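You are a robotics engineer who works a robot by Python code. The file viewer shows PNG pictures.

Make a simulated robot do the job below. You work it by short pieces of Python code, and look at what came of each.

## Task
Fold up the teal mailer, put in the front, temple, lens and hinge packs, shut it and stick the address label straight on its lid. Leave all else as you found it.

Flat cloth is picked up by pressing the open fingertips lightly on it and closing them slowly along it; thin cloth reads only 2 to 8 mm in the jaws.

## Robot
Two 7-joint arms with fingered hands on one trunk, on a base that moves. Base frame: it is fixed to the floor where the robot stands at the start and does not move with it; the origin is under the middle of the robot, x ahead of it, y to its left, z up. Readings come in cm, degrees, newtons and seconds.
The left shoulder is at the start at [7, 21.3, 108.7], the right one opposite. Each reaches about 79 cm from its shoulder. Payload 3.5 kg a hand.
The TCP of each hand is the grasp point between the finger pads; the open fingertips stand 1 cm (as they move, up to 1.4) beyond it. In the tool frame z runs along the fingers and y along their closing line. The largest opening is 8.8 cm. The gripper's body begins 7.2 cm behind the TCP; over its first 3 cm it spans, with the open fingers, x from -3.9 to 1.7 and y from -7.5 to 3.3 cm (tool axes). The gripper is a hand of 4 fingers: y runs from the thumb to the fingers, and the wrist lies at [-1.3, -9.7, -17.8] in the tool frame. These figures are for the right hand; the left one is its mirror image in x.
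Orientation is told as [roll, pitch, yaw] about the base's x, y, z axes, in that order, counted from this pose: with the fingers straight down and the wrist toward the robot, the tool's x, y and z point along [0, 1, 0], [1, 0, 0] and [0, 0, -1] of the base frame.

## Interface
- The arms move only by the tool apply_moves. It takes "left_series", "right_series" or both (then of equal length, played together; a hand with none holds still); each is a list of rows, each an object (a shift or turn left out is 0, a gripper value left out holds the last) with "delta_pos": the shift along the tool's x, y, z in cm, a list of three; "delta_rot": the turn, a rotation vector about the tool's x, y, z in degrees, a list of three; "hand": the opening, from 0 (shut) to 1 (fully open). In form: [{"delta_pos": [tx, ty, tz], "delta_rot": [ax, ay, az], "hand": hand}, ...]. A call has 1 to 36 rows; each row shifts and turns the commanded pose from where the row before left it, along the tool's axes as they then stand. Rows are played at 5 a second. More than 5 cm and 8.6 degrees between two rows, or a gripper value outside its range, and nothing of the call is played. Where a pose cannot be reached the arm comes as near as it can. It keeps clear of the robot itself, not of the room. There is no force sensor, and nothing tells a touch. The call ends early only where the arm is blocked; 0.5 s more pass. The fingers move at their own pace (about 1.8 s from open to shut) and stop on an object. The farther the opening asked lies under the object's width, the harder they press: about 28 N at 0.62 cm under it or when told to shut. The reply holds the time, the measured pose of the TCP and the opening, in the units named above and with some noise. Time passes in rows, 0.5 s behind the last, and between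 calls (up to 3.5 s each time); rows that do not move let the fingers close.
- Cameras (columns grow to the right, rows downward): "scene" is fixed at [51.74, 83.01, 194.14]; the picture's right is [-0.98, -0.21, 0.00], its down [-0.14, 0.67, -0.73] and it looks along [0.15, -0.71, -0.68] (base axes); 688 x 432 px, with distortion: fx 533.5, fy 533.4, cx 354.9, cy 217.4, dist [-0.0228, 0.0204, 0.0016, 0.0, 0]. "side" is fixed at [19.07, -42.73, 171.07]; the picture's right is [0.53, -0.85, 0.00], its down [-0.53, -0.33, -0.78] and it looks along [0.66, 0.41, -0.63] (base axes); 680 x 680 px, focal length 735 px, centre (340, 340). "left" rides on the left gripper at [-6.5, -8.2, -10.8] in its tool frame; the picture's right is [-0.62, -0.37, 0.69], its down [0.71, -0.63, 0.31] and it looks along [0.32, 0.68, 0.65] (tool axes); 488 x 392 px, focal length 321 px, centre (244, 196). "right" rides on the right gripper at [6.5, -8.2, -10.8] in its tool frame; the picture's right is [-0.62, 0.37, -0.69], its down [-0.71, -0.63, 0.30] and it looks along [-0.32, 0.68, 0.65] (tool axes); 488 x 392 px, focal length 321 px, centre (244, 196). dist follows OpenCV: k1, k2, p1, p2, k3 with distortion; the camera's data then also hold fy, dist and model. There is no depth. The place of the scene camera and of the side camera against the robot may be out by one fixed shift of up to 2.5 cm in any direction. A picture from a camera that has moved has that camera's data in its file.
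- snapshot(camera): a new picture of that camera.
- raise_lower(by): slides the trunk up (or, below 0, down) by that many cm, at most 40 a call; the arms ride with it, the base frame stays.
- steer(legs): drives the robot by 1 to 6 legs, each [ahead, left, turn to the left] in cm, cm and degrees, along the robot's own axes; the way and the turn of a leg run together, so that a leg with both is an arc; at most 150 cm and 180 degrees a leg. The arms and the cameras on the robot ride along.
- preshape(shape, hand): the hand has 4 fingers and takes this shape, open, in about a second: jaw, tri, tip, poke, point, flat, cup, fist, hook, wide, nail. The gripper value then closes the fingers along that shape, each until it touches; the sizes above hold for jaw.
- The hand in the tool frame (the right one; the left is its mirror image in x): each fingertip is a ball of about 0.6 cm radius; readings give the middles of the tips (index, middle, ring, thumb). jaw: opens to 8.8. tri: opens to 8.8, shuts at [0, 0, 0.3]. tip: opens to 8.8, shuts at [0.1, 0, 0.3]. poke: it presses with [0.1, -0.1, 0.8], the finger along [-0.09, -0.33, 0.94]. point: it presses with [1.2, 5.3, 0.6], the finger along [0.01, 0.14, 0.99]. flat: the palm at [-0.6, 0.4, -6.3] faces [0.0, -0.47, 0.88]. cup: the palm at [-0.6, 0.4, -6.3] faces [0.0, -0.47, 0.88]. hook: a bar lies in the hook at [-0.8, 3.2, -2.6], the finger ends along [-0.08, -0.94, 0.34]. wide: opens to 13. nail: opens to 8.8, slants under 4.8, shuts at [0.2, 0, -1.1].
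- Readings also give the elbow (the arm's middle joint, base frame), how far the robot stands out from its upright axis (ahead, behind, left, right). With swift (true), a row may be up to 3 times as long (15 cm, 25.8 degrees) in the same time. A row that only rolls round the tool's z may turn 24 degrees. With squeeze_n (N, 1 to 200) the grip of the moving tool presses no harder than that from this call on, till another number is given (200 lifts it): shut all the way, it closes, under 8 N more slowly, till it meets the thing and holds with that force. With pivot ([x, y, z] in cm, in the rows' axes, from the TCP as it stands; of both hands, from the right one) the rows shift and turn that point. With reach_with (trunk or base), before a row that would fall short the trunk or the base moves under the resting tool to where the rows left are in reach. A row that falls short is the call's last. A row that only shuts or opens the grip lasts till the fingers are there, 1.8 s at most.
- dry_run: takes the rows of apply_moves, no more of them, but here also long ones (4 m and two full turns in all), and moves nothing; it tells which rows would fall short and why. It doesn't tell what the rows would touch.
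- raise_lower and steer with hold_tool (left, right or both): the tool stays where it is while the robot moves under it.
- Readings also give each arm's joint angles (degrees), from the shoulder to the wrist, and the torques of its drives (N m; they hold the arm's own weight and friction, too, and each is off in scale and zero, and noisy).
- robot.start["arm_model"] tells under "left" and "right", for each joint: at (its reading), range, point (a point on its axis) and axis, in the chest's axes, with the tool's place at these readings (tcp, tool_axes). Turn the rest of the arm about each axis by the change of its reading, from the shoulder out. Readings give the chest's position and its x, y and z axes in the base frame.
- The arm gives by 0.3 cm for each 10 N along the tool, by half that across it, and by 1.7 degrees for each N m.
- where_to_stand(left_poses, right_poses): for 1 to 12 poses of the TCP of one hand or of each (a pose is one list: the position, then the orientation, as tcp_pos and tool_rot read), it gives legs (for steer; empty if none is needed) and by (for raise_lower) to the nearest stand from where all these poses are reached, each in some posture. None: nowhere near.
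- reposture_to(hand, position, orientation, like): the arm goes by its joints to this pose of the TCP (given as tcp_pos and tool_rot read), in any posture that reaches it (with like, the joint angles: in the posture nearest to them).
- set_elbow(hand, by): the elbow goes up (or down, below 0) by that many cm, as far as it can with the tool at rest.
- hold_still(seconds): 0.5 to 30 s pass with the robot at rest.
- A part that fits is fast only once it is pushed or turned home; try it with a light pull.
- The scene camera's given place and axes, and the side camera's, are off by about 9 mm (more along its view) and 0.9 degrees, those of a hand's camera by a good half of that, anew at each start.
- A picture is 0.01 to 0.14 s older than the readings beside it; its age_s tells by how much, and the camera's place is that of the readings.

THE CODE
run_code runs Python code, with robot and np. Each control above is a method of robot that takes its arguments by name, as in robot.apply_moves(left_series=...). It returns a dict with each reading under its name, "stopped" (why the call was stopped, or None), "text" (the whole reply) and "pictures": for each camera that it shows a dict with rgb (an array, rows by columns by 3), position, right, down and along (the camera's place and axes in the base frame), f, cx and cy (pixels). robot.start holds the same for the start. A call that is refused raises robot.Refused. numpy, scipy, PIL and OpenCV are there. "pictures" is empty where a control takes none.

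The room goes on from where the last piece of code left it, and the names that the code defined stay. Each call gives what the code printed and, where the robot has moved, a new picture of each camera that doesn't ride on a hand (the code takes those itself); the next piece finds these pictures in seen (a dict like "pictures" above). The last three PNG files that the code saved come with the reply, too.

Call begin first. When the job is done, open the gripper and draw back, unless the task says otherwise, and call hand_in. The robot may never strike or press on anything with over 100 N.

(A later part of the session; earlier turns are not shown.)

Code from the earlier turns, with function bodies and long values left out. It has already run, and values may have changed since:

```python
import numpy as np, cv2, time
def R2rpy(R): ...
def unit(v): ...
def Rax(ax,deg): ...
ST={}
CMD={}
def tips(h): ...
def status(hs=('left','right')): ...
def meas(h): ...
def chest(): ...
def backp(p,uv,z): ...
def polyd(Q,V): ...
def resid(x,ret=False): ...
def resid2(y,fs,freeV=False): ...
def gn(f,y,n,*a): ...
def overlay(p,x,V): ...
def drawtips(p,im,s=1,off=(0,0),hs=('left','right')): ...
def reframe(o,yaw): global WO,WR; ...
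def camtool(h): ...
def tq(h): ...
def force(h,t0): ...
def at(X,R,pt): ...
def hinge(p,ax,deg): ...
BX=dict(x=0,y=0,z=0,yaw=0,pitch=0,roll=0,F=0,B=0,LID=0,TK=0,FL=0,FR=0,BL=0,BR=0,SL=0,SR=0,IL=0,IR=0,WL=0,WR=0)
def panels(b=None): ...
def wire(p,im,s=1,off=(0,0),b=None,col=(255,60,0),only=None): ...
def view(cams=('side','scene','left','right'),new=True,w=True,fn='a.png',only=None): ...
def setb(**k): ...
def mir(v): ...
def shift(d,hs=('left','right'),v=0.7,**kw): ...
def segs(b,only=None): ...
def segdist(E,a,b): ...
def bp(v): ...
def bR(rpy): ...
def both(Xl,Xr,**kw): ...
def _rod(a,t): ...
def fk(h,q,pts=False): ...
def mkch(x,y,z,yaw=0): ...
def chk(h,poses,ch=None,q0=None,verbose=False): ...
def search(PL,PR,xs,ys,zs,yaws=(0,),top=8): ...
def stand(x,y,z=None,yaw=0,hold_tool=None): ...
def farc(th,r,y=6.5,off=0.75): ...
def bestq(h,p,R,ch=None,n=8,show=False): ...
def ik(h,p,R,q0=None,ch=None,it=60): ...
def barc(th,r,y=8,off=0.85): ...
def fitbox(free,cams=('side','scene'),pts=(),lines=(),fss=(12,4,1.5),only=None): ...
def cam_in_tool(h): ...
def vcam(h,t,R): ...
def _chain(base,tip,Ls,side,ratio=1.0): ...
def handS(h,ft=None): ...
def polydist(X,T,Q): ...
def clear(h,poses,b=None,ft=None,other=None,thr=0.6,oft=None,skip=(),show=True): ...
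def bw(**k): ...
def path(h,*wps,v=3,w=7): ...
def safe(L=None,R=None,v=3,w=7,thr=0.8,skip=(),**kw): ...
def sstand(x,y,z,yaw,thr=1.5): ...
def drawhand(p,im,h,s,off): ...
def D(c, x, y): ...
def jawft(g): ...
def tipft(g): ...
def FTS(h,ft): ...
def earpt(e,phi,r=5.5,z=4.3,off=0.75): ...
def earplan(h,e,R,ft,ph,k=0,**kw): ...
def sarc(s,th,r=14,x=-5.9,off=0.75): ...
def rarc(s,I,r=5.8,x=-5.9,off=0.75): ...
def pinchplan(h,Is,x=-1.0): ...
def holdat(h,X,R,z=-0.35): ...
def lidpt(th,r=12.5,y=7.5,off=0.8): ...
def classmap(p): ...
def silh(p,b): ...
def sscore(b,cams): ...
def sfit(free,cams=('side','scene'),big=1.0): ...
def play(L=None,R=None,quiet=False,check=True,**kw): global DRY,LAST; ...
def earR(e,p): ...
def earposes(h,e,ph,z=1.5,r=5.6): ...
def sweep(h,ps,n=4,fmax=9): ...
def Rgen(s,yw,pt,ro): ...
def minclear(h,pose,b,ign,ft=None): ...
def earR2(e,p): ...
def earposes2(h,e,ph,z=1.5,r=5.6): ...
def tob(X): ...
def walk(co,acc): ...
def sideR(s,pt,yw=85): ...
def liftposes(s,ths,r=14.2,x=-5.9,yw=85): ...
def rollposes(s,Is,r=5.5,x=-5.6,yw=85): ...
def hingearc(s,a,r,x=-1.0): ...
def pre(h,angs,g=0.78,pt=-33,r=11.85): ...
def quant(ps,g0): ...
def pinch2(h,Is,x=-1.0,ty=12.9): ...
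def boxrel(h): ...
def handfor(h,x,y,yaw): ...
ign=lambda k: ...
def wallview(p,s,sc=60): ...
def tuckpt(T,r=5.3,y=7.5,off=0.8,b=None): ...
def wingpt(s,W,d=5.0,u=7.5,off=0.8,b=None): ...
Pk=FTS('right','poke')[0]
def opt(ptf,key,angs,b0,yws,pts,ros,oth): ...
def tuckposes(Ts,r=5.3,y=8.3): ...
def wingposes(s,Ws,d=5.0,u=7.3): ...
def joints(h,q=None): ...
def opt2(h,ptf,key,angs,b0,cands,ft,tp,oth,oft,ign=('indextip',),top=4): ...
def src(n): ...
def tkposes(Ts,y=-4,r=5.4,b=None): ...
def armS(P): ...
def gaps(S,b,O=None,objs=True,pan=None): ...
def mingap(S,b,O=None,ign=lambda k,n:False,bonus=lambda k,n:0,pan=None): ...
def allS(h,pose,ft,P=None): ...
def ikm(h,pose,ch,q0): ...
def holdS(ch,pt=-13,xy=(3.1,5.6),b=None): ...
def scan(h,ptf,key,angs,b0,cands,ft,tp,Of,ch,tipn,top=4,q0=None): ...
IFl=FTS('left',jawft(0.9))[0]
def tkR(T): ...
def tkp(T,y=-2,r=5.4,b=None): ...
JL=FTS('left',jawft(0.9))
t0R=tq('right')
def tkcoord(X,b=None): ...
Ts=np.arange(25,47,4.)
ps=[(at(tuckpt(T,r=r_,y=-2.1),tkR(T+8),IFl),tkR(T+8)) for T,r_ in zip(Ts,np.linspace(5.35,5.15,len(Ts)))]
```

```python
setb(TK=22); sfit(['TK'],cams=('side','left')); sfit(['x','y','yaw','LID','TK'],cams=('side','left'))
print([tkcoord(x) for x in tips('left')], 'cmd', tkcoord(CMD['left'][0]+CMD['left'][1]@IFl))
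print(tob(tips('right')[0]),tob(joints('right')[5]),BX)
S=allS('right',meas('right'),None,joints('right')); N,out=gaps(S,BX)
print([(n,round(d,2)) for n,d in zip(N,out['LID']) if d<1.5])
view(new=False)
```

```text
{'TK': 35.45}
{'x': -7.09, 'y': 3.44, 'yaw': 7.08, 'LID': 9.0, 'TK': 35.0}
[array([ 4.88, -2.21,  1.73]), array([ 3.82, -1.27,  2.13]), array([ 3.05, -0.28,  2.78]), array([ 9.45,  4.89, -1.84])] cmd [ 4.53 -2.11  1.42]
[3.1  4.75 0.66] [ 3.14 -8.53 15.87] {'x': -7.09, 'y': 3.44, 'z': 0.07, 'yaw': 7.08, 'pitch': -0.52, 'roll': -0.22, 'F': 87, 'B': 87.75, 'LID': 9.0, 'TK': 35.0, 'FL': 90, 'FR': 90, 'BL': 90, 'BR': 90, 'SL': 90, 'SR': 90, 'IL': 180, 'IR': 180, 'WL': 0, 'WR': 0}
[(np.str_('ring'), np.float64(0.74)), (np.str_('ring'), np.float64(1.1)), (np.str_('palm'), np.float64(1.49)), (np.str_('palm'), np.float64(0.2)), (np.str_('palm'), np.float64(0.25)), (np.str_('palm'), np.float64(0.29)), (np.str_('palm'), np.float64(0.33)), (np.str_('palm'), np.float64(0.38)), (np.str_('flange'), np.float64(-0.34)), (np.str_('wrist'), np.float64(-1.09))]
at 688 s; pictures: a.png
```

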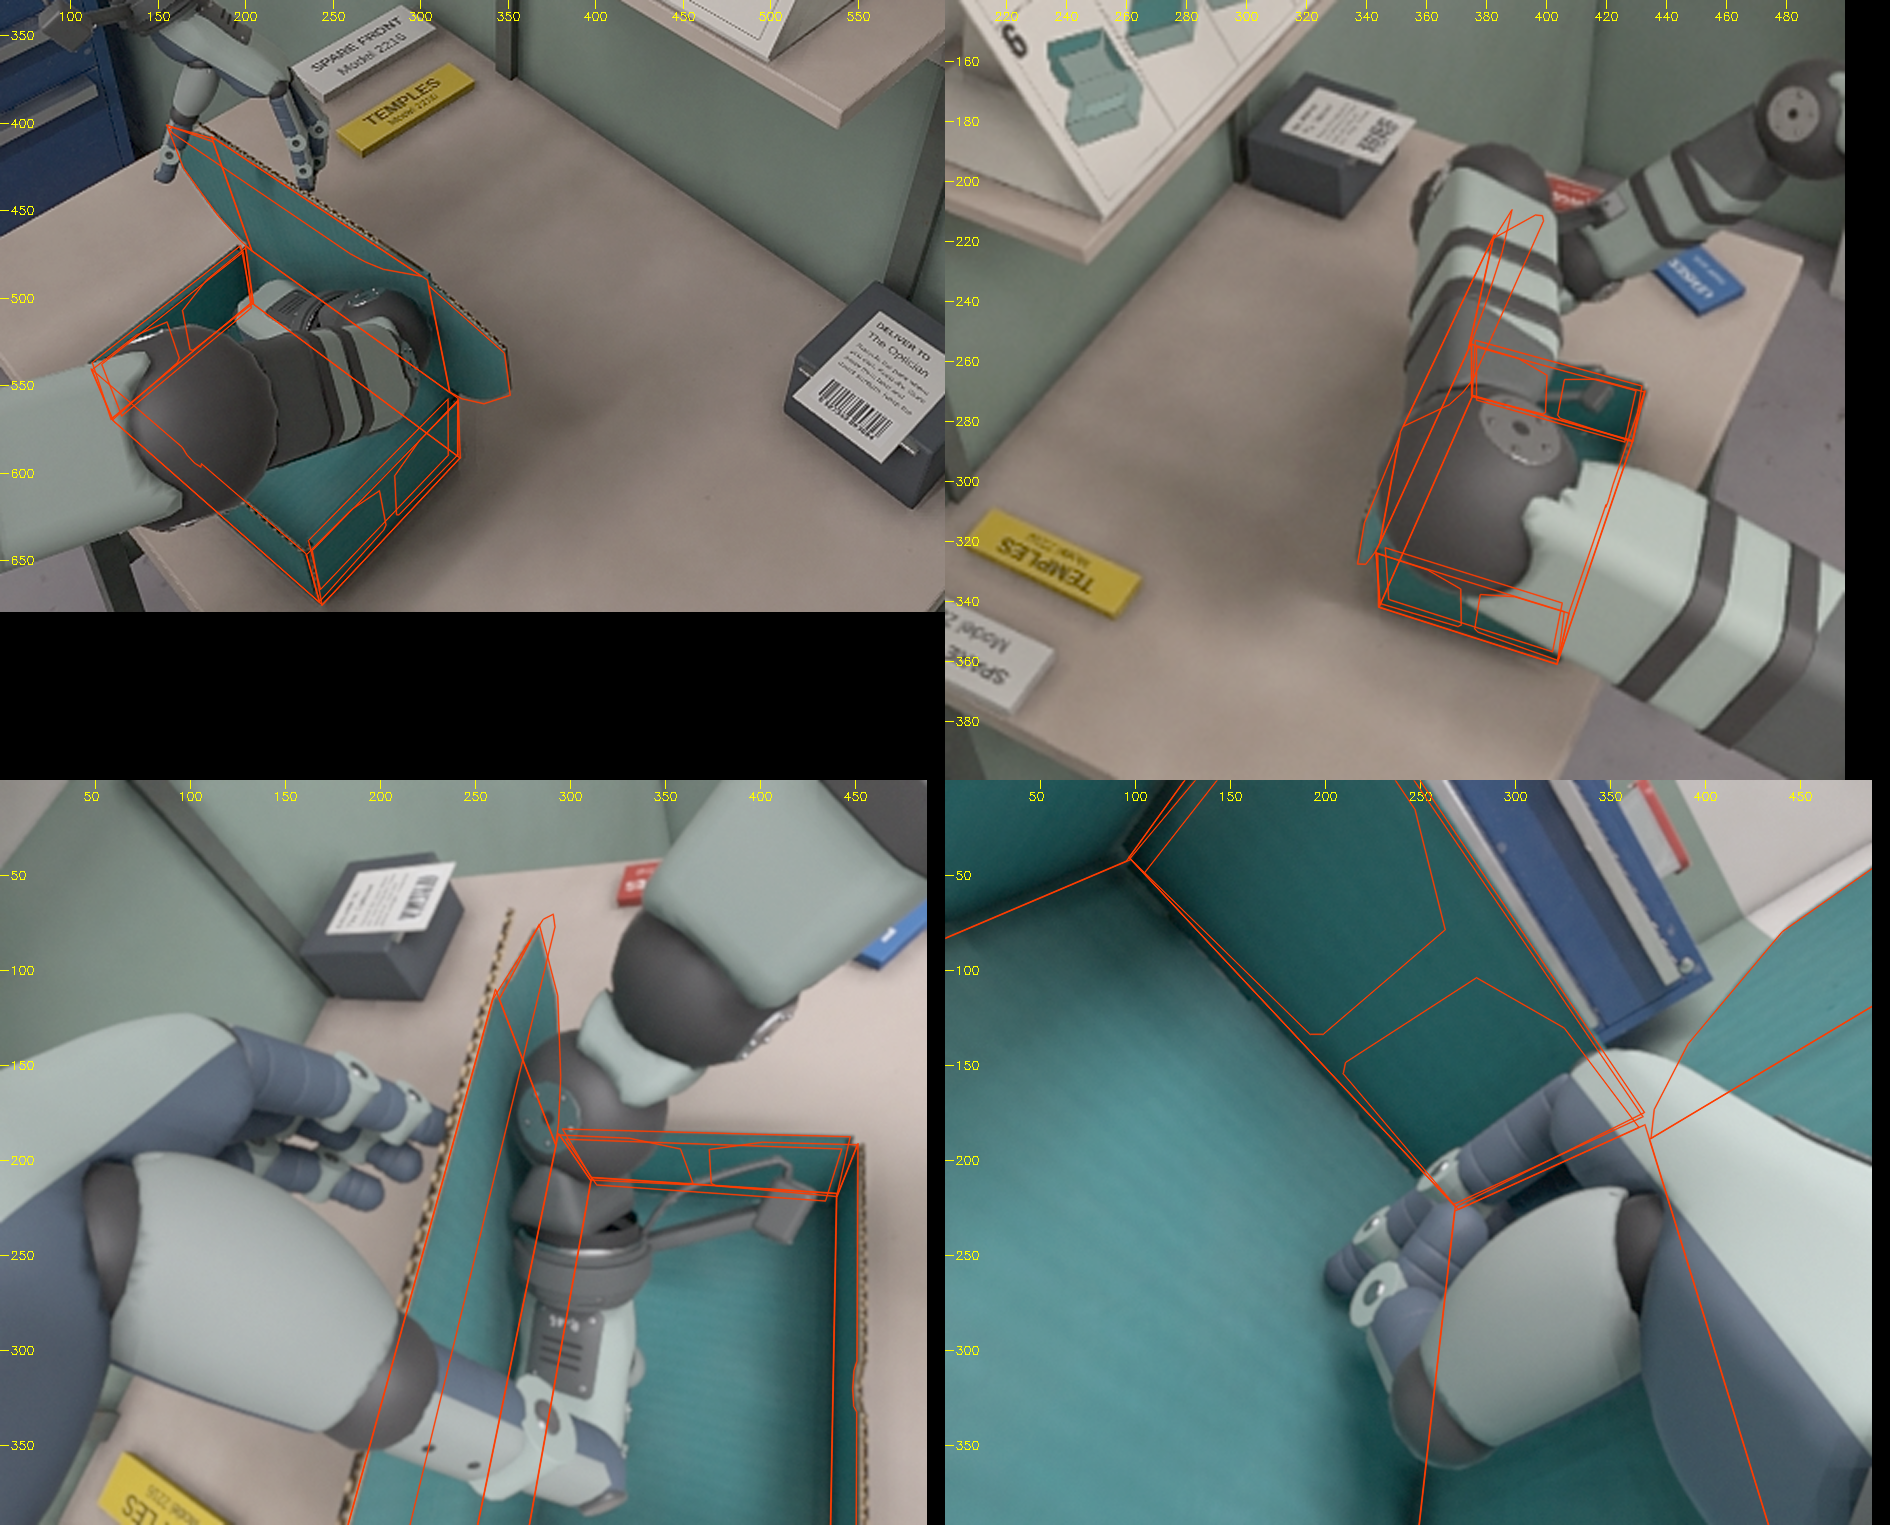

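```python
setb(TK=24,x=-7.1,y=3.5,yaw=7.2)
print([tkcoord(x) for x in tips('left')], 'cmd', tkcoord(CMD['left'][0]+CMD['left'][1]@IFl))
def chkL(ps,Ts,ft=None,key='TK',h='left',tipn=('index','middle','ring'),O=None,b=None,step=1):
    o='right' if h=='left' else 'left'
    O=O or allS(o,meas(o),None,joints(o)); q=ST[h+'_joint angles']
    for k,(pz,T) in enumerate(zip(ps,Ts)):
        q,m,P=ikm(h,pz,chest(),q)
        if k%step: continue
        bb=dict(b or BX); bb[key]=T
        S=allS(h,pz,ft,P)
        print(round(T),'m',round(m),mingap(S,bb,O,ign=lambda k,n:k==key and n in [t+'tip' for t in tipn],bonus=lambda k,n:0.9 if (k==key and n in tipn) else 0),'oth',mingap(S,bb,O,ign=lambda k,n:k!='other'))
Ts=[24,40,60,80,100,120]
chkL([(at(tuckpt(T,r=5.4,y=-7.7),tkR(T+20),IFl),tkR(T+20)) for T in Ts],Ts,jawft(0.9))
O=allS('right',meas('right'),None,joints('right'))
for T in Ts:
    N,out=gaps(O,dict(BX,TK=T)); print(T,round(out['TK'].min(),2),N[out['TK'].argmin()])
```

```text
[array([ 5.13, -2.28,  0.77]), array([ 4.16, -1.34,  1.36]), array([ 3.53, -0.36,  2.15]), array([ 8.92,  4.84, -3.6 ])] cmd [ 4.72 -2.18  0.53]
24 m 29 (2.11, ('TK', 'index')) oth (5.69, ('other', 'indextip'))
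40 m 29 (2.16, ('TK', 'index')) oth (4.45, ('other', 'indextip'))
60 m 25 (2.2, ('TK', 'index')) oth (2.89, ('other', 'indextip'))
80 m 20 (1.56, ('other', 'indextip')) oth (1.56, ('other', 'indextip'))
100 m 12 (0.12, ('other', 'indextip')) oth (0.12, ('other', 'indextip'))
120 m 8 (-0.94, ('other', 'indextip')) oth (-0.94, ('other', 'indextip'))
24 2.11 wrist
40 2.11 wrist
60 1.49 fore
80 -0.03 fore
100 -1.18 wr
120 -2.52 wr
at 688 s; pictures: none, as the robot has not moved
```

```python
Rq=CMD['left'][1]
ps=[(at(tuckpt(24,r=r_,y=y_,off=0.62),Rq,IFl),Rq) for r_,y_ in zip(np.linspace(4.8,5.35,10),np.linspace(-2.7,-7.6,10))]
sweep('left',ps,n=5)
print([tkcoord(x) for x in tips('left')])
Ts=np.arange(28,47,3.)
ps=[(at(tuckpt(T,r=r_,y=-7.6,off=0.62),tkR(T+26),IFl),tkR(T+26)) for T,r_ in zip(Ts,np.linspace(5.3,5.0,len(Ts)))]
sweep('left',ps,n=4)
def tkfromtip(i=0,h='left',off=0.8):
    c=tkcoord(tips(h)[i]); return BX['TK']-np.degrees(np.arctan2(c[2],c[0])-np.arcsin(off/np.hypot(c[0],c[2])))
setb(TK=42); view(); sfit(['x','y','yaw','LID'],cams=('side','left','scene')); setb(TK=tkfromtip()); print(BX['TK'],tkcoord(tips('left')[0])); view(new=False)
```

```text
5 err [-0.08  0.18  0.04] 0.5 F [-2.62  2.83 -1.29] | 10 err [-0.07  0.16  0.09] 0.5 F [-3.3   3.45 -1.58] | 
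[array([ 5.3 , -7.65,  0.75]), array([ 4.53, -6.56,  1.25]), array([ 3.91, -5.57,  2.03]), array([ 9.34, -0.43, -3.73])]
4 err [ 0.01 -0.02  0.19] 0.6 F [ 1.38 -2.33  2.19] | 8 err [-0.07  0.02  0.35] 0.4 F [-0.19 -2.81  2.18] | 
{'x': -7.07, 'y': 3.34, 'yaw': 7.75, 'LID': 9.45}
46.14695941244651 [ 5.22 -7.49  0.8 ]
at 694 s; pictures: scene, side, a.png
```

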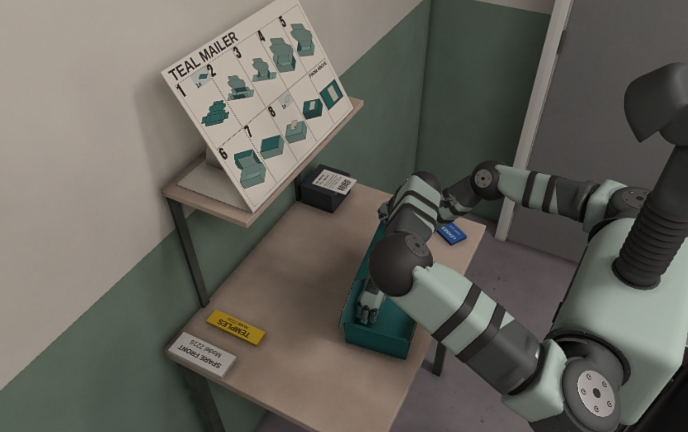

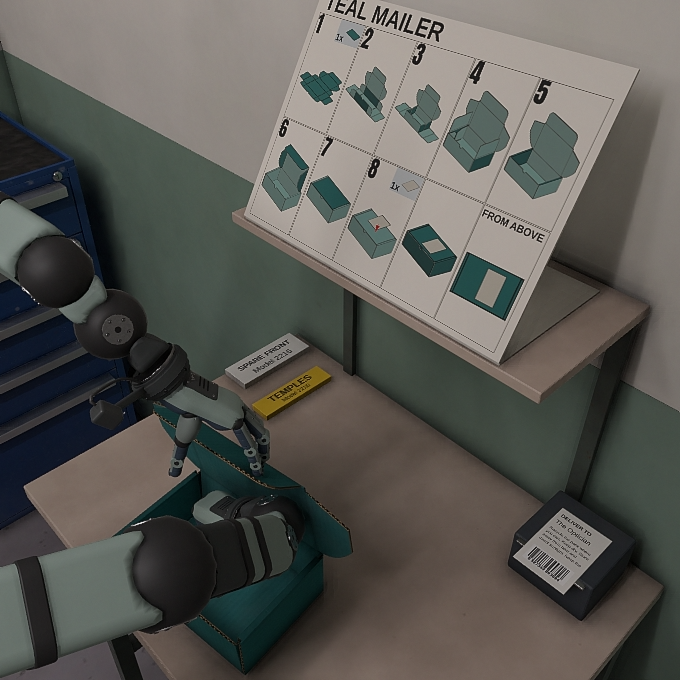

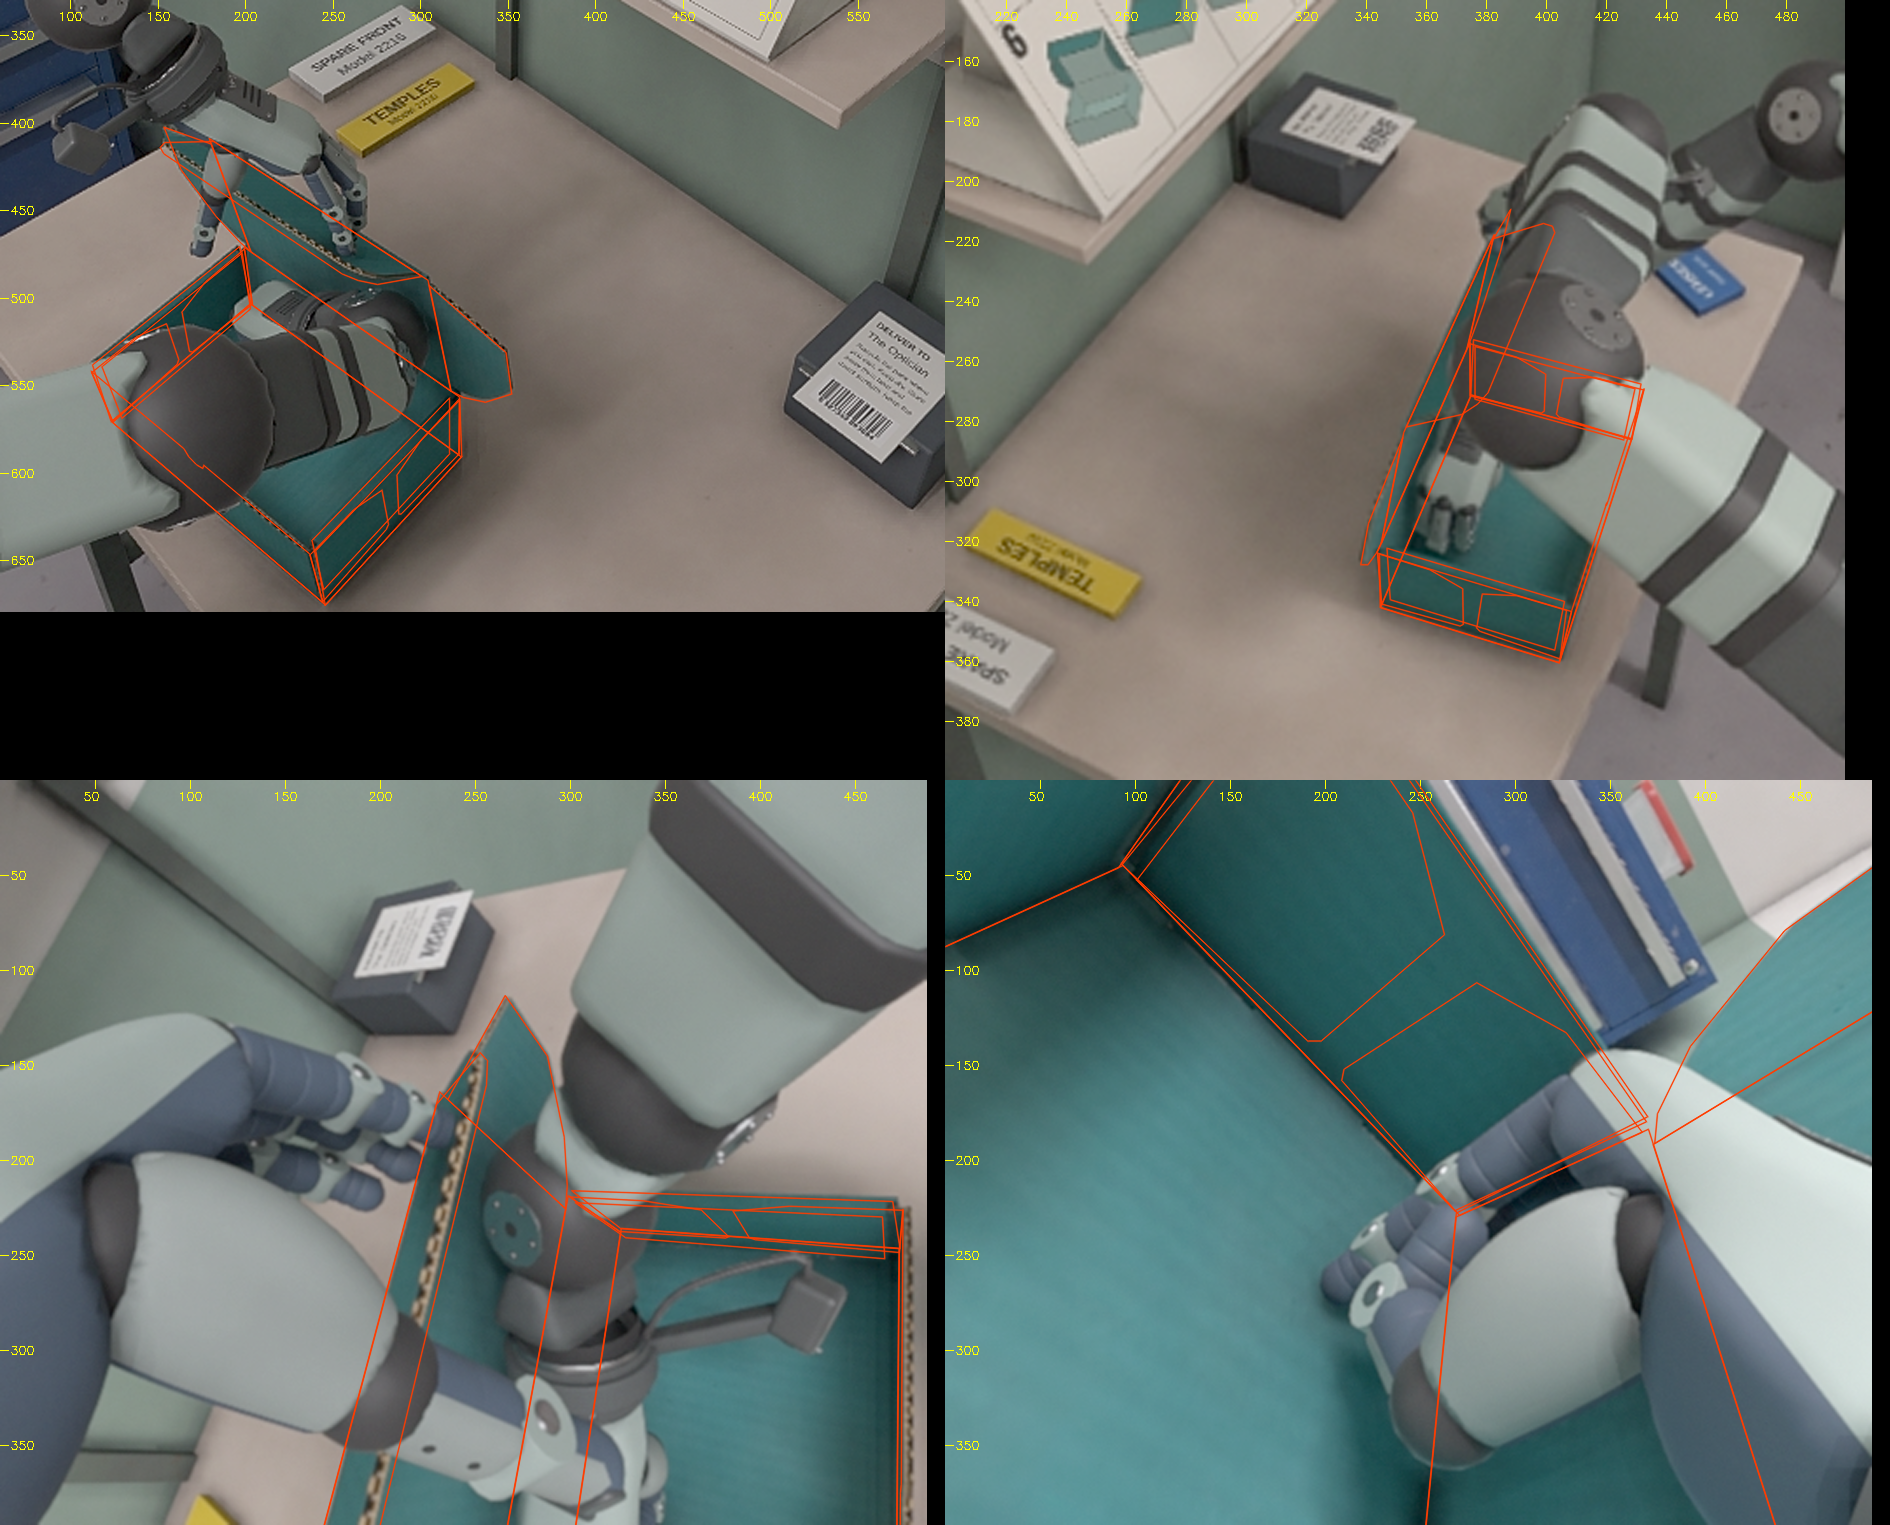

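```python
setb(TK=44)
Ts=np.arange(49,64,3.5)
ps=[(at(tuckpt(T,r=r_,y=-7.4,off=0.62),tkR(72),IFl),tkR(72)) for T,r_ in zip(Ts,np.linspace(5.0,4.8,len(Ts)))]
sweep('left',ps,n=5)
setb(TK=tkfromtip()); print(BX['TK'],tkcoord(tips('left')[0]))
p,Rr=CMD['right']; X=p+Rr@Pk
ax=Rr[:,0]
# tilt about the fingertip
def tilted(d): 
    Rq=Rr@Rax([1,0,0],d); return (at(X,Rq,Pk),Rq)
for d in (-7,7): print(d,R2rpy(tilted(d)[1]))
d=7 if R2rpy(tilted(7)[1])[1]<-15 else -7
ps=[tilted(d*s) for s in np.linspace(1/7,1,7)]
clear('right',ps,thr=1.0)
q,m,P=ikm('right',ps[-1],chest(),ST['right_joint angles']); O=allS('right',ps[-1],None,P)
for T in (80,100,110,120,125):
    N,out=gaps(O,dict(BX,TK=T)); print(T,round(out['TK'].min(),2),N[out['TK'].argmin()])
play(R=ps); print(force('right',t0R))
O=allS('right',meas('right'),None,joints('right'))
for T in (80,100,110,120,125):
    N,out=gaps(O,dict(BX,TK=T)); print(T,round(out['TK'].min(),2),N[out['TK'].argmin()])
view(); sfit(['x','y','yaw','LID'],cams=('side','left','scene')); setb(TK=tkfromtip()); print(BX['TK'],tkcoord(tips('left')[0])); view(new=False)
```

```text
5 err [-0.17  0.13  0.26] 0.7 F [-2.38 -0.05  2.52] | 
63.24862594832099 [ 5.11 -7.31  0.8 ]
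-7 [ -0.  -20.   92.4]
7 [ 0.  -6.  92.4]
right B-palm 0.8@0; F-cam 0.9@6; LID-flange 0.3@0; LID-palm 0.8@0; LID-wrist -0.5@0; WR-wrist -0.2@3; base-index -0.3@6; base-indextip -0.1@0; base-thumb -0.4@6; table-index 0.1@0; table-indextip -1.1@5; table-thumb 0.0@5
80 2.96 fore
100 1.66 fore
110 1.22 wr
120 0.55 wr
125 0.34 wr
R pos [-4.58  8.61  0.69] rpy [ -0.9 -20.5  93. ] err [0.3  0.21 1.27] 1.0deg w 0.02 q [  77.   14.   40.   53.  -23.  -46. -100.]
[-1.2  -0.48 26.27]
80 2.84 fore
100 1.26 wr
110 0.51 wr
120 0.02 wr
125 -0.27 wrist
{'x': -7.07, 'y': 3.37, 'yaw': 7.6, 'LID': 9.45}
64.6630127333994 [ 4.85 -7.42  0.8 ]
at 697 s; pictures: scene, side, a.png
```

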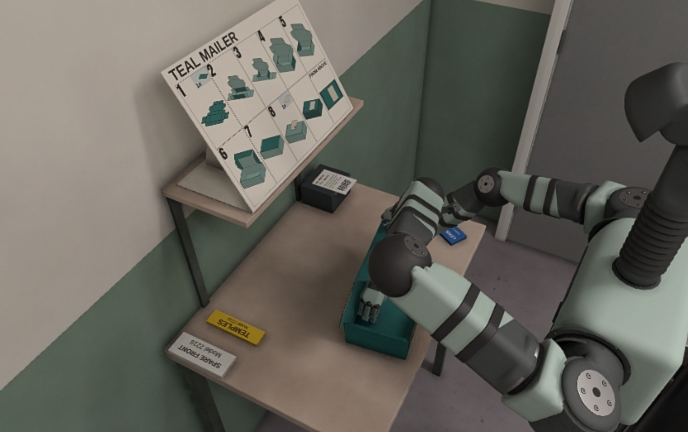

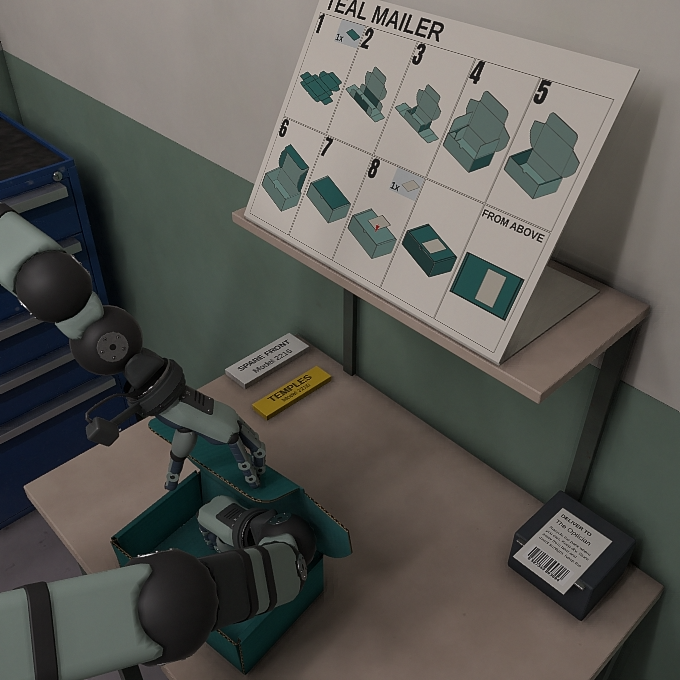

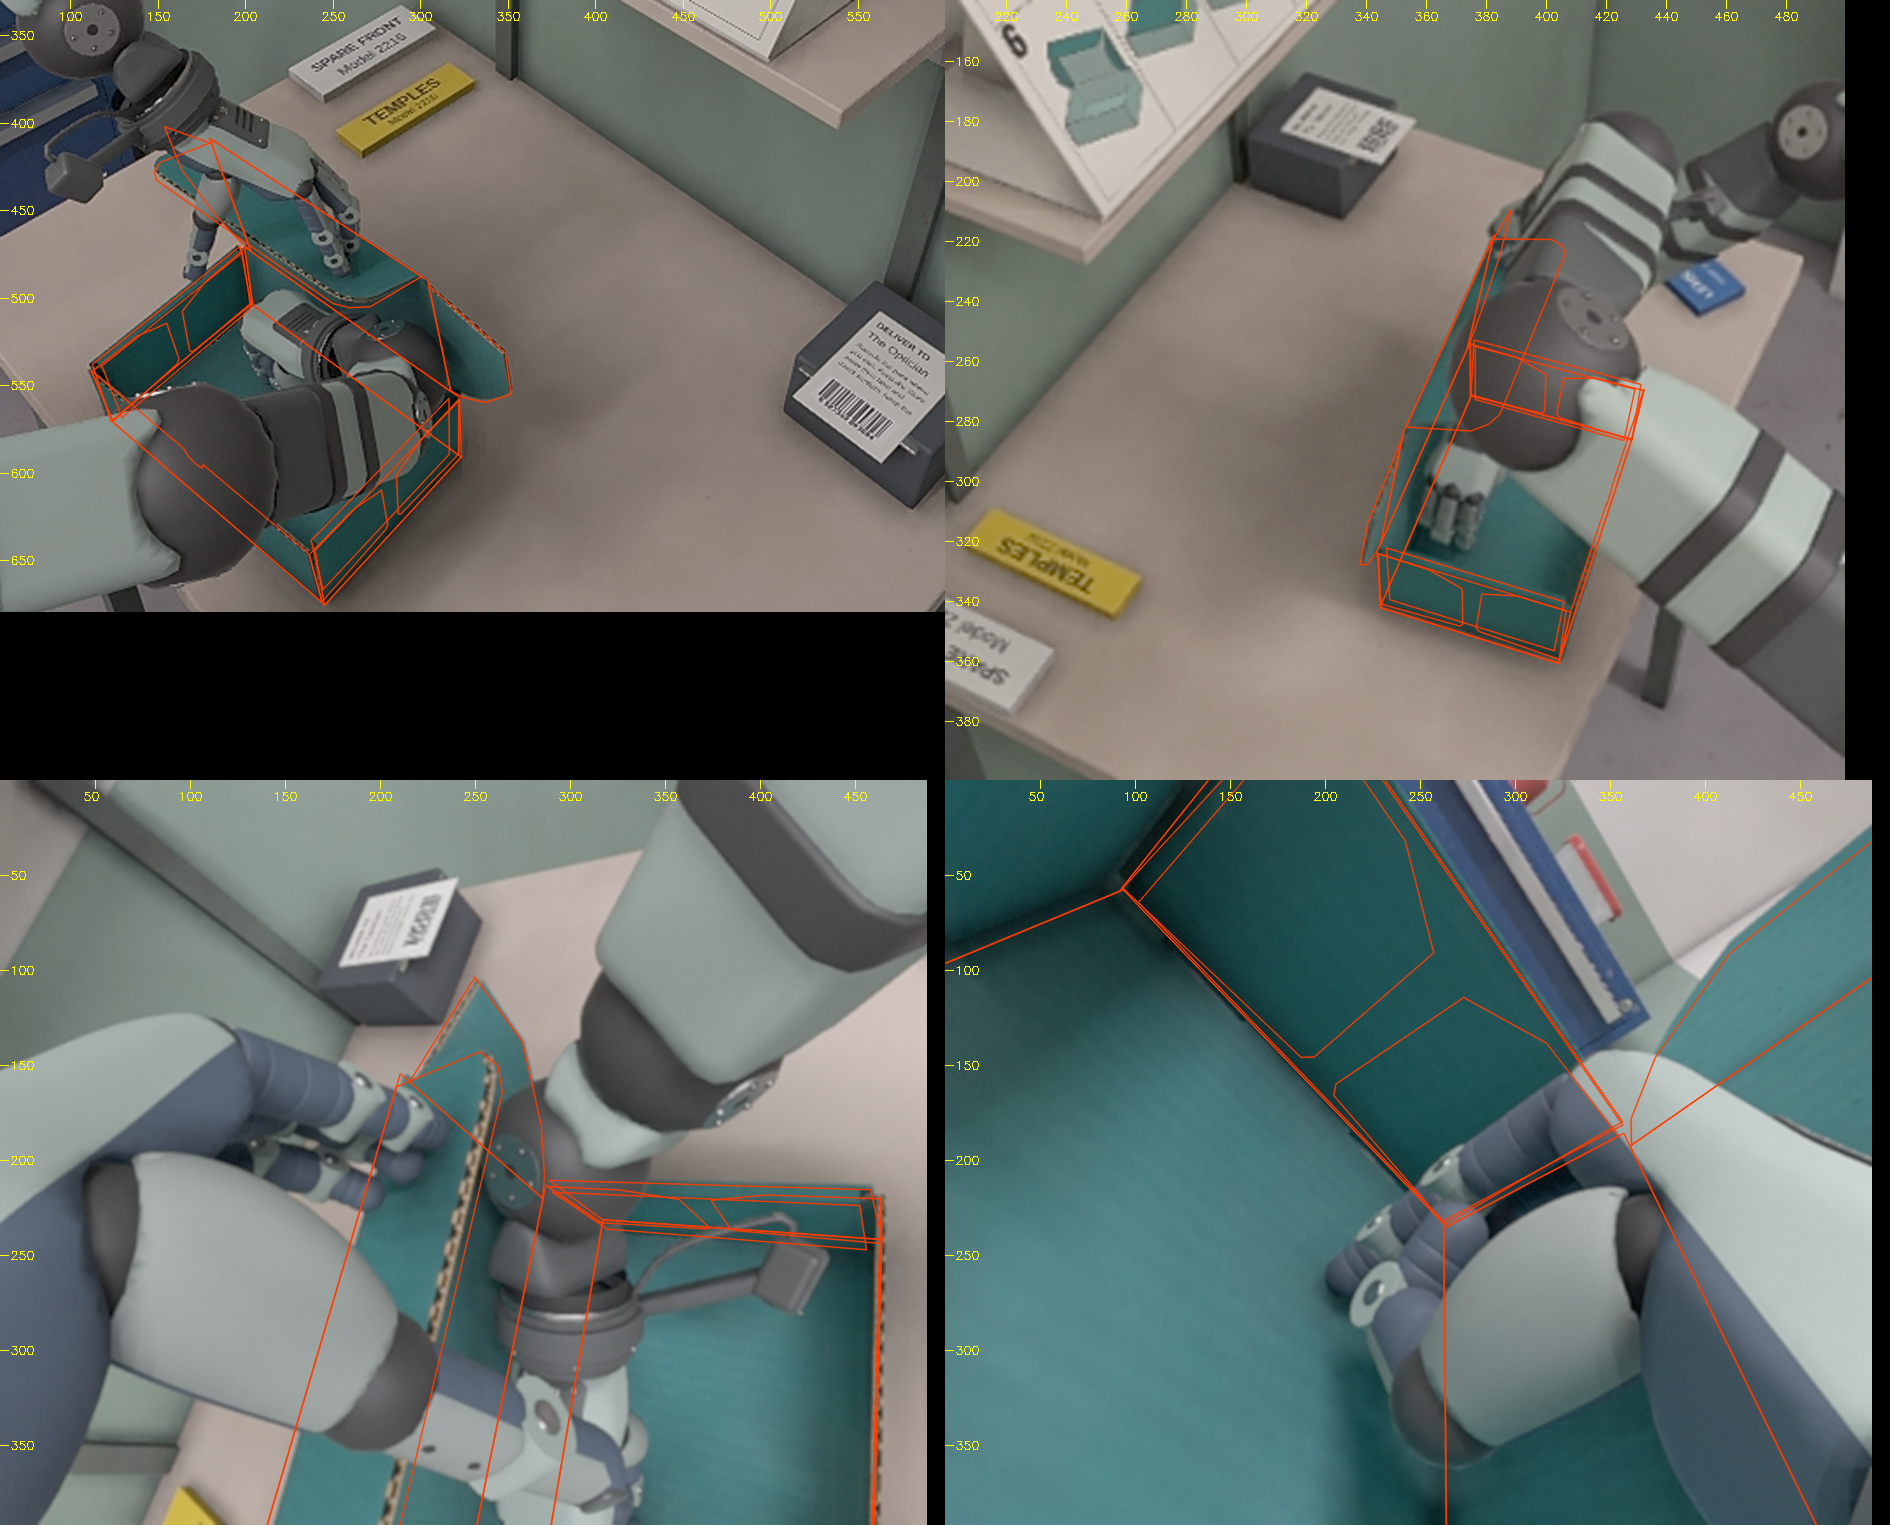

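```python
setb(TK=63)
Ts=np.arange(66,102,3.5); n=len(Ts)
ps=[(at(tuckpt(T,r=r_,y=y_,off=0.55),tkR(max(72,T)),IFl),tkR(max(72,T))) for T,r_,y_ in zip(Ts,np.linspace(4.75,4.7,n),np.linspace(-7.1,-3,n))]
chkL(ps,Ts,jawft(0.9),step=2)
sweep('left',ps,n=4)
setb(TK=98)
view(); sfit(['x','y','yaw','LID'],cams=('side','left','scene')); setb(TK=tkfromtip(off=0.65)); print(BX['TK'],[tkcoord(x) for x in tips('left')]); view(new=False)
```

```text
66 m 28 (1.97, ('TK', 'index')) oth (5.36, ('other', 'indextip'))
73 m 29 (1.82, ('TK', 'middle')) oth (5.32, ('other', 'indextip'))
80 m 28 (1.73, ('TK', 'middle')) oth (5.23, ('other', 'indextip'))
87 m 28 (1.64, ('TK', 'middle')) oth (5.22, ('other', 'indextip'))
94 m 28 (1.57, ('TK', 'middle')) oth (5.29, ('other', 'indextip'))
101 m 27 (1.51, ('TK', 'middle')) oth (5.46, ('other', 'indextip'))
4 err [-0.14 -0.27  0.55] 1.1 F [ 2.22 -2.    3.57] | 8 err [-0.26 -0.18  0.37] 1.1 F [ 1.93 -4.9   2.94] | 12 err [-0.26 -0.24  0.44] 1.1 F [-1.71 -1.84  5.9 ] | 
{'x': -7.07, 'y': 3.31, 'yaw': 8.07, 'LID': 11.5}
96.04353607646901 [array([ 4.4 , -3.28,  0.65]), array([ 3.5 , -2.15,  0.67]), array([ 2.36, -1.29,  0.83]), array([10.34,  3.69,  1.61])]
at 701 s; pictures: scene, side, a.png
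```

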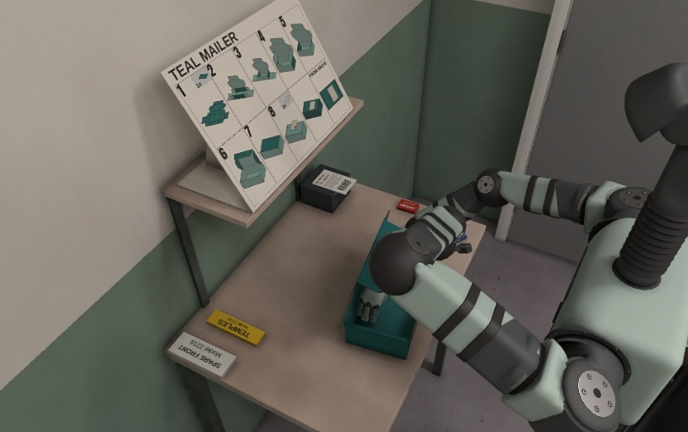

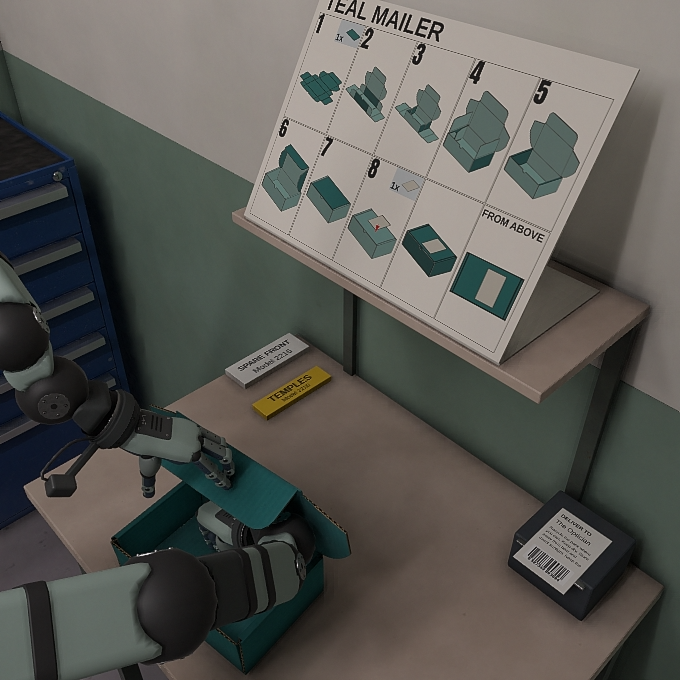

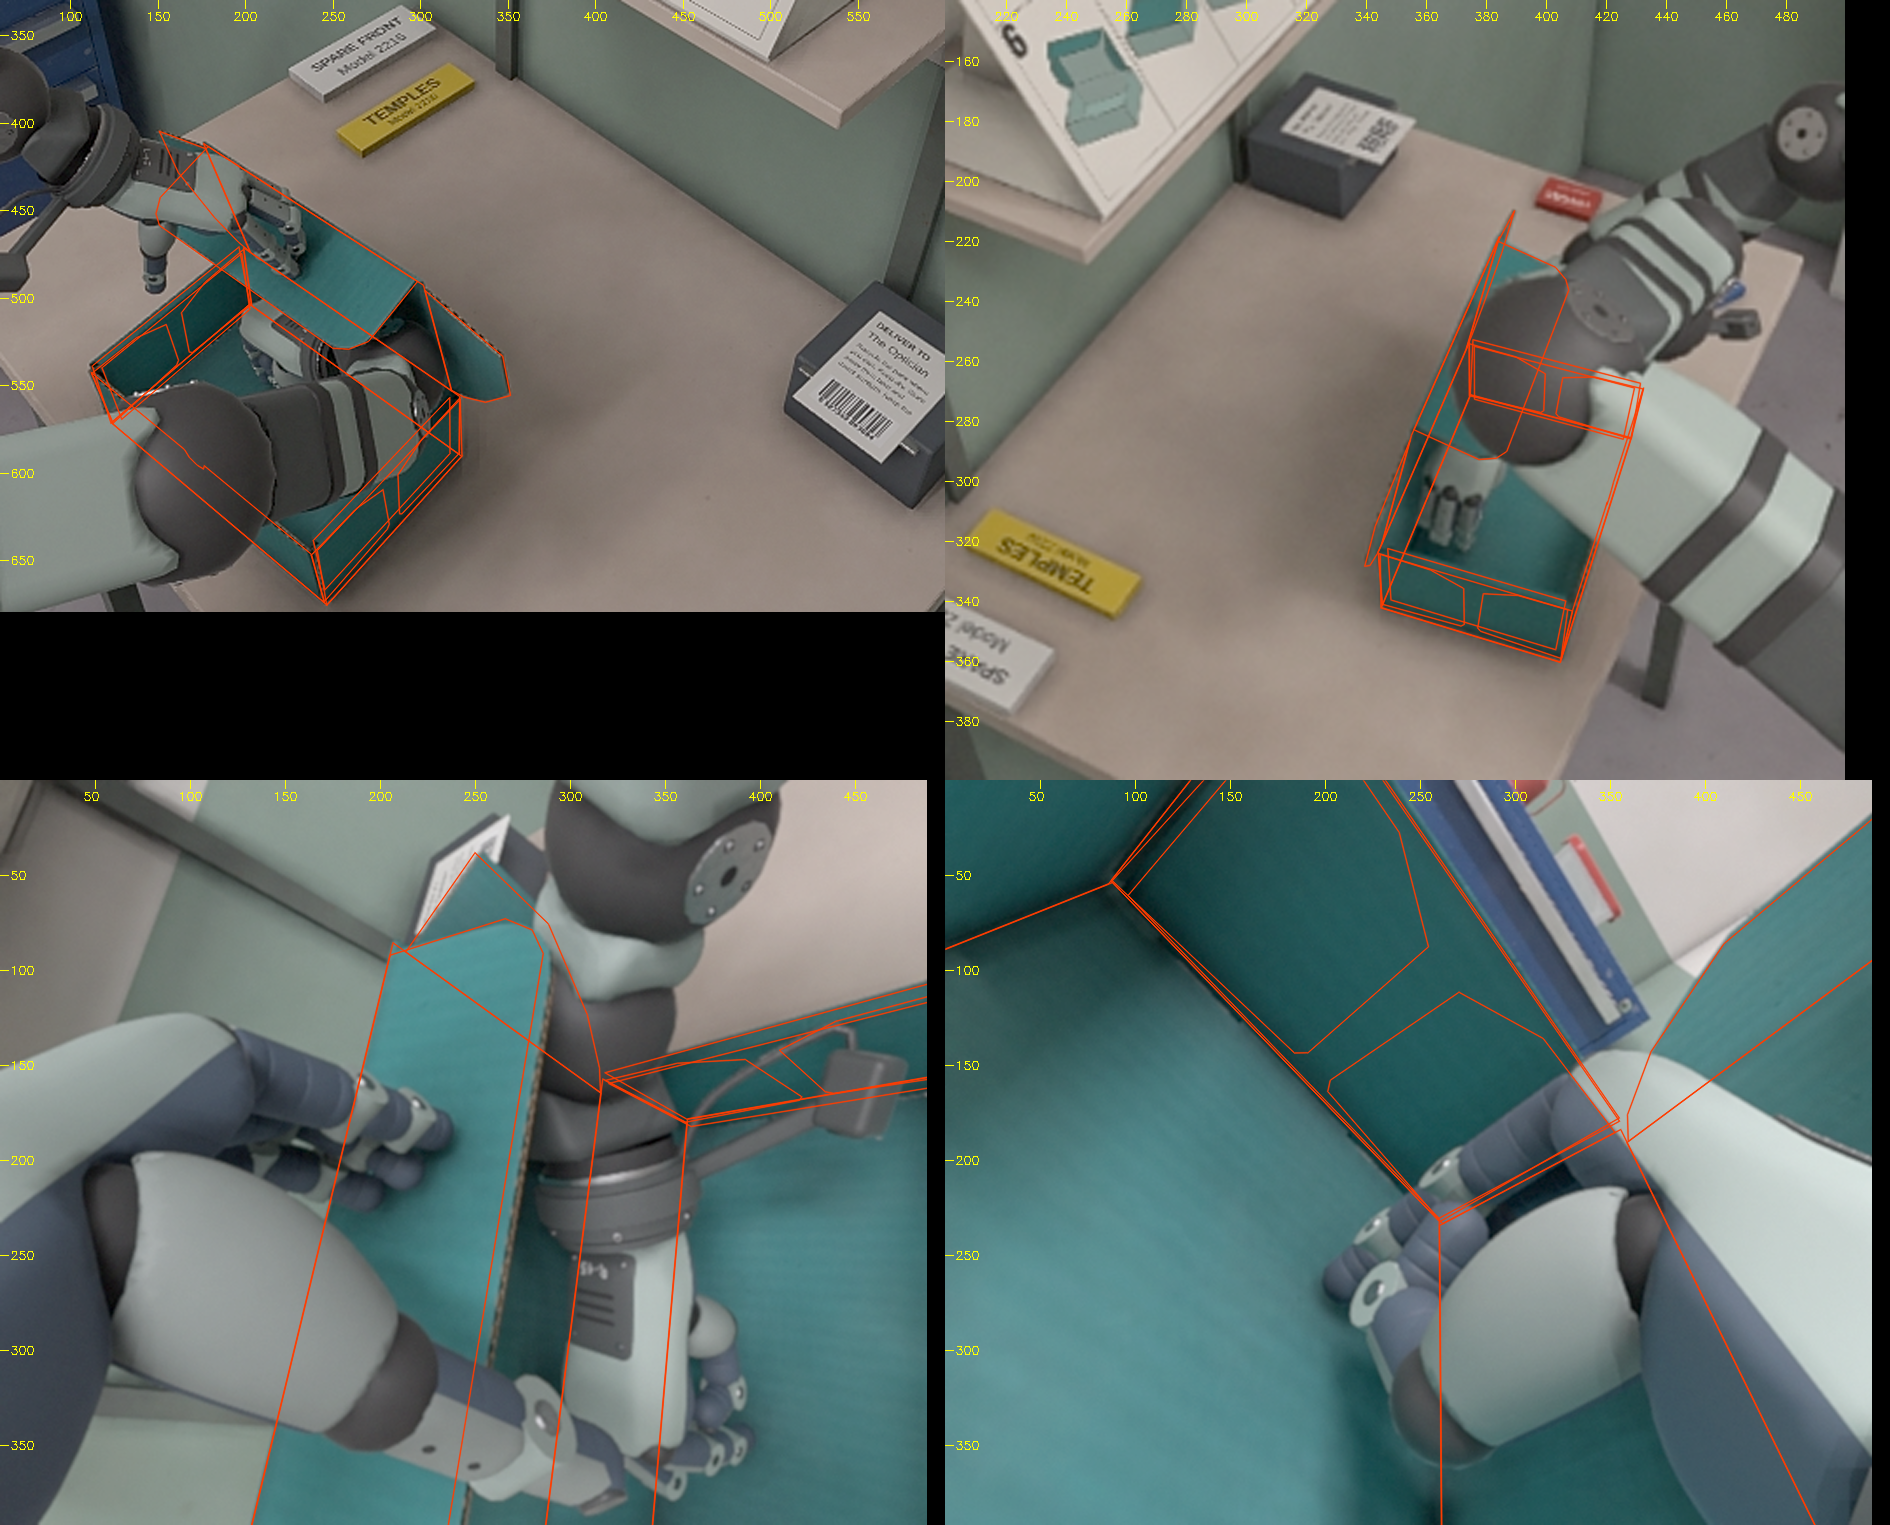

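```python
O=allS('right',meas('right'),None,joints('right'))
b0=dict(BX,LID=7)
cands=[(ro,pt,yw) for ro in(-10,0,10,20) for pt in(-40,-30,-20,-10) for yw in(-60,-45,-30)]
scan('left',lambda T:tuckpt(T,r=4.9,y=-2,b=b0),'TK',[105,124],b0,cands,jawft(0.9),IFl,lambda T:O,chest(),['index'],top=8,q0=ST['left_joint angles']);
print(R2rpy(Rax([0,0,1],-BX['yaw'])@CMD['left'][1]))
for L in (11,7,3):
  for T in (110,120,125):
    N,out=gaps(O,dict(BX,TK=T,LID=L)); print(L,T,round(out['TK'].min(),2),N[out['TK'].argmin()],end='; ')
```

```text
TK 105 []
TK 124 []
[  5.5   -5.5  -45.47]
11 110 0.1 wr; 11 120 -0.4 wr; 11 125 -0.52 wrist; 7 110 0.59 wr; 7 120 0.11 wr; 7 125 -0.38 wrist; 3 110 1.19 wr; 3 120 0.34 wrist; 3 125 -0.14 wrist;
at 701 s; pictures: none, as the robot has not moved
```

```python
for T in (105,124):
  for rpy in [(5,-5,-45),(0,-10,-45),(0,-20,-45),(0,-30,-45),(10,-20,-45),(10,-30,-45),(0,-20,-60),(10,-30,-60),(10,-40,-60),(-10,-20,-45)]:
    Rq=bR(rpy); pz=(at(tuckpt(T,r=4.9,y=-2,b=b0,off=0.7),Rq,IFl),Rq); bb=dict(b0,TK=T)
    q,m,P=ikm('left',pz,chest(),ST['left_joint angles'])
    print(T,rpy,round(m),[float(tkcoord(pz[0]+Rq@f,bb)[2]) for f in JL],mingap(allS('left',pz,jawft(0.9),P),bb,O,ign=lambda k,n:k=='TK' and n[:3] in('ind','mid','rin')))
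```

```text
105 (5, -5, -45) 29 [0.7, 0.43, 0.51, 2.25] (1.99, ('LID', 'ring'))
105 (0, -10, -45) 31 [0.7, 0.32, 0.27, 1.45] (1.93, ('LID', 'ring'))
105 (0, -20, -45) 26 [0.7, 0.32, 0.27, -0.09] (2.12, ('LID', 'ring'))
105 (0, -30, -45) 24 [0.7, 0.32, 0.26, -1.61] (2.3, ('LID', 'ring'))
105 (10, -20, -45) 28 [0.7, 0.55, 0.75, -0.01] (2.44, ('LID', 'ringtip'))
105 (10, -30, -45) 25 [0.7, 0.55, 0.73, -1.53] (2.52, ('LID', 'ringtip'))
105 (0, -20, -60) 29 [0.7, 0.24, 0.11, -0.73] (1.68, ('LID', 'ring'))
105 (10, -30, -60) 25 [0.7, 0.46, 0.55, -2.12] (2.02, ('LID', 'ringtip'))
105 (10, -40, -60) 27 [0.7, 0.45, 0.5, -3.51] (2.08, ('LID', 'ringtip'))
105 (-10, -20, -45) 26 [0.7, 0.1, -0.2, -0.18] (1.8, ('LID', 'ring'))
124 (5, -5, -45) 29 [0.7, 0.15, -0.12, 4.1] (1.37, ('LID', 'ring'))
124 (0, -10, -45) 32 [0.7, 0.05, -0.32, 3.41] (1.37, ('LID', 'ring'))
124 (0, -20, -45) 28 [0.7, 0.05, -0.31, 2.04] (1.55, ('LID', 'ring'))
124 (0, -30, -45) 26 [0.7, 0.04, -0.31, 0.63] (1.74, ('LID', 'ring'))
124 (10, -20, -45) 30 [0.7, 0.26, 0.15, 2.12] (1.83, ('LID', 'ring'))
124 (10, -30, -45) 27 [0.7, 0.26, 0.16, 0.71] (2.06, ('LID', 'ringtip'))
124 (0, -20, -60) 31 [0.7, -0.09, -0.61, 0.87] (1.11, ('LID', 'ring'))
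124 (10, -30, -60) 27 [0.7, 0.11, -0.16, -0.37] (1.56, ('LID', 'ringtip'))
124 (10, -40, -60) 30 [0.7, 0.11, -0.19, -1.68] (1.62, ('LID', 'ringtip'))
124 (-10, -20, -45) 29 [0.7, -0.15, -0.74, 1.96] (1.33, ('LID', 'ring'))
at 701 s; pictures: none, as the robot has not moved
```

```python
Ts=np.arange(100,125,3.); n=len(Ts); ps=[]
for k,T in enumerate(Ts):
    s=(k+1)/n; Rq=bR(np.array([5.5,-5.5,-45.5])*(1-s)+np.array([26,-24,-32])*s); bb=dict(BX,LID=11.5-5*s)
    pz=(at(tuckpt(T,r=4.45+0.1*s,y=-3+s,b=bb,off=0.45),Rq,IFl),Rq); ps.append(pz)
    q,m,P=ikm('left',pz,chest(),ST['left_joint angles']); bb['TK']=T
    print(T,round(m),[float(tkcoord(pz[0]+Rq@f,bb)[2]) for f in JL],mingap(allS('left',pz,jawft(0.9),P),bb,O,ign=lambda k,n:k=='TK' and n[:3] in('ind','mid','rin')))
print(ps[0][0]-CMD['left'][0])
```

```text
100.0 24 [0.45, 0.27, 0.44, 1.56] (1.72, ('LID', 'ring'))
103.0 21 [0.45, 0.3, 0.49, 1.59] (1.8, ('LID', 'ring'))
106.0 17 [0.45, 0.33, 0.55, 1.64] (1.9, ('LID', 'ring'))
109.0 13 [0.45, 0.36, 0.61, 1.7] (1.99, ('LID', 'ring'))
112.0 9 [0.45, 0.39, 0.68, 1.77] (2.09, ('LID', 'ring'))
115.0 4 [0.45, 0.43, 0.75, 1.86] (2.19, ('LID', 'ring'))
118.0 -4 [0.45, 0.47, 0.83, 1.95] (2.3, ('LID', 'ring'))
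121.0 -22 [0.45, 0.51, 0.91, 2.06] (2.38, ('LID', 'ringtip'))
124.0 -47 [0.45, 0.55, 1.0, 2.17] (2.45, ('LID', 'ringtip'))
[-0.18 -0.05 -0.26]
at 701 s; pictures: none, as the robot has not moved
```

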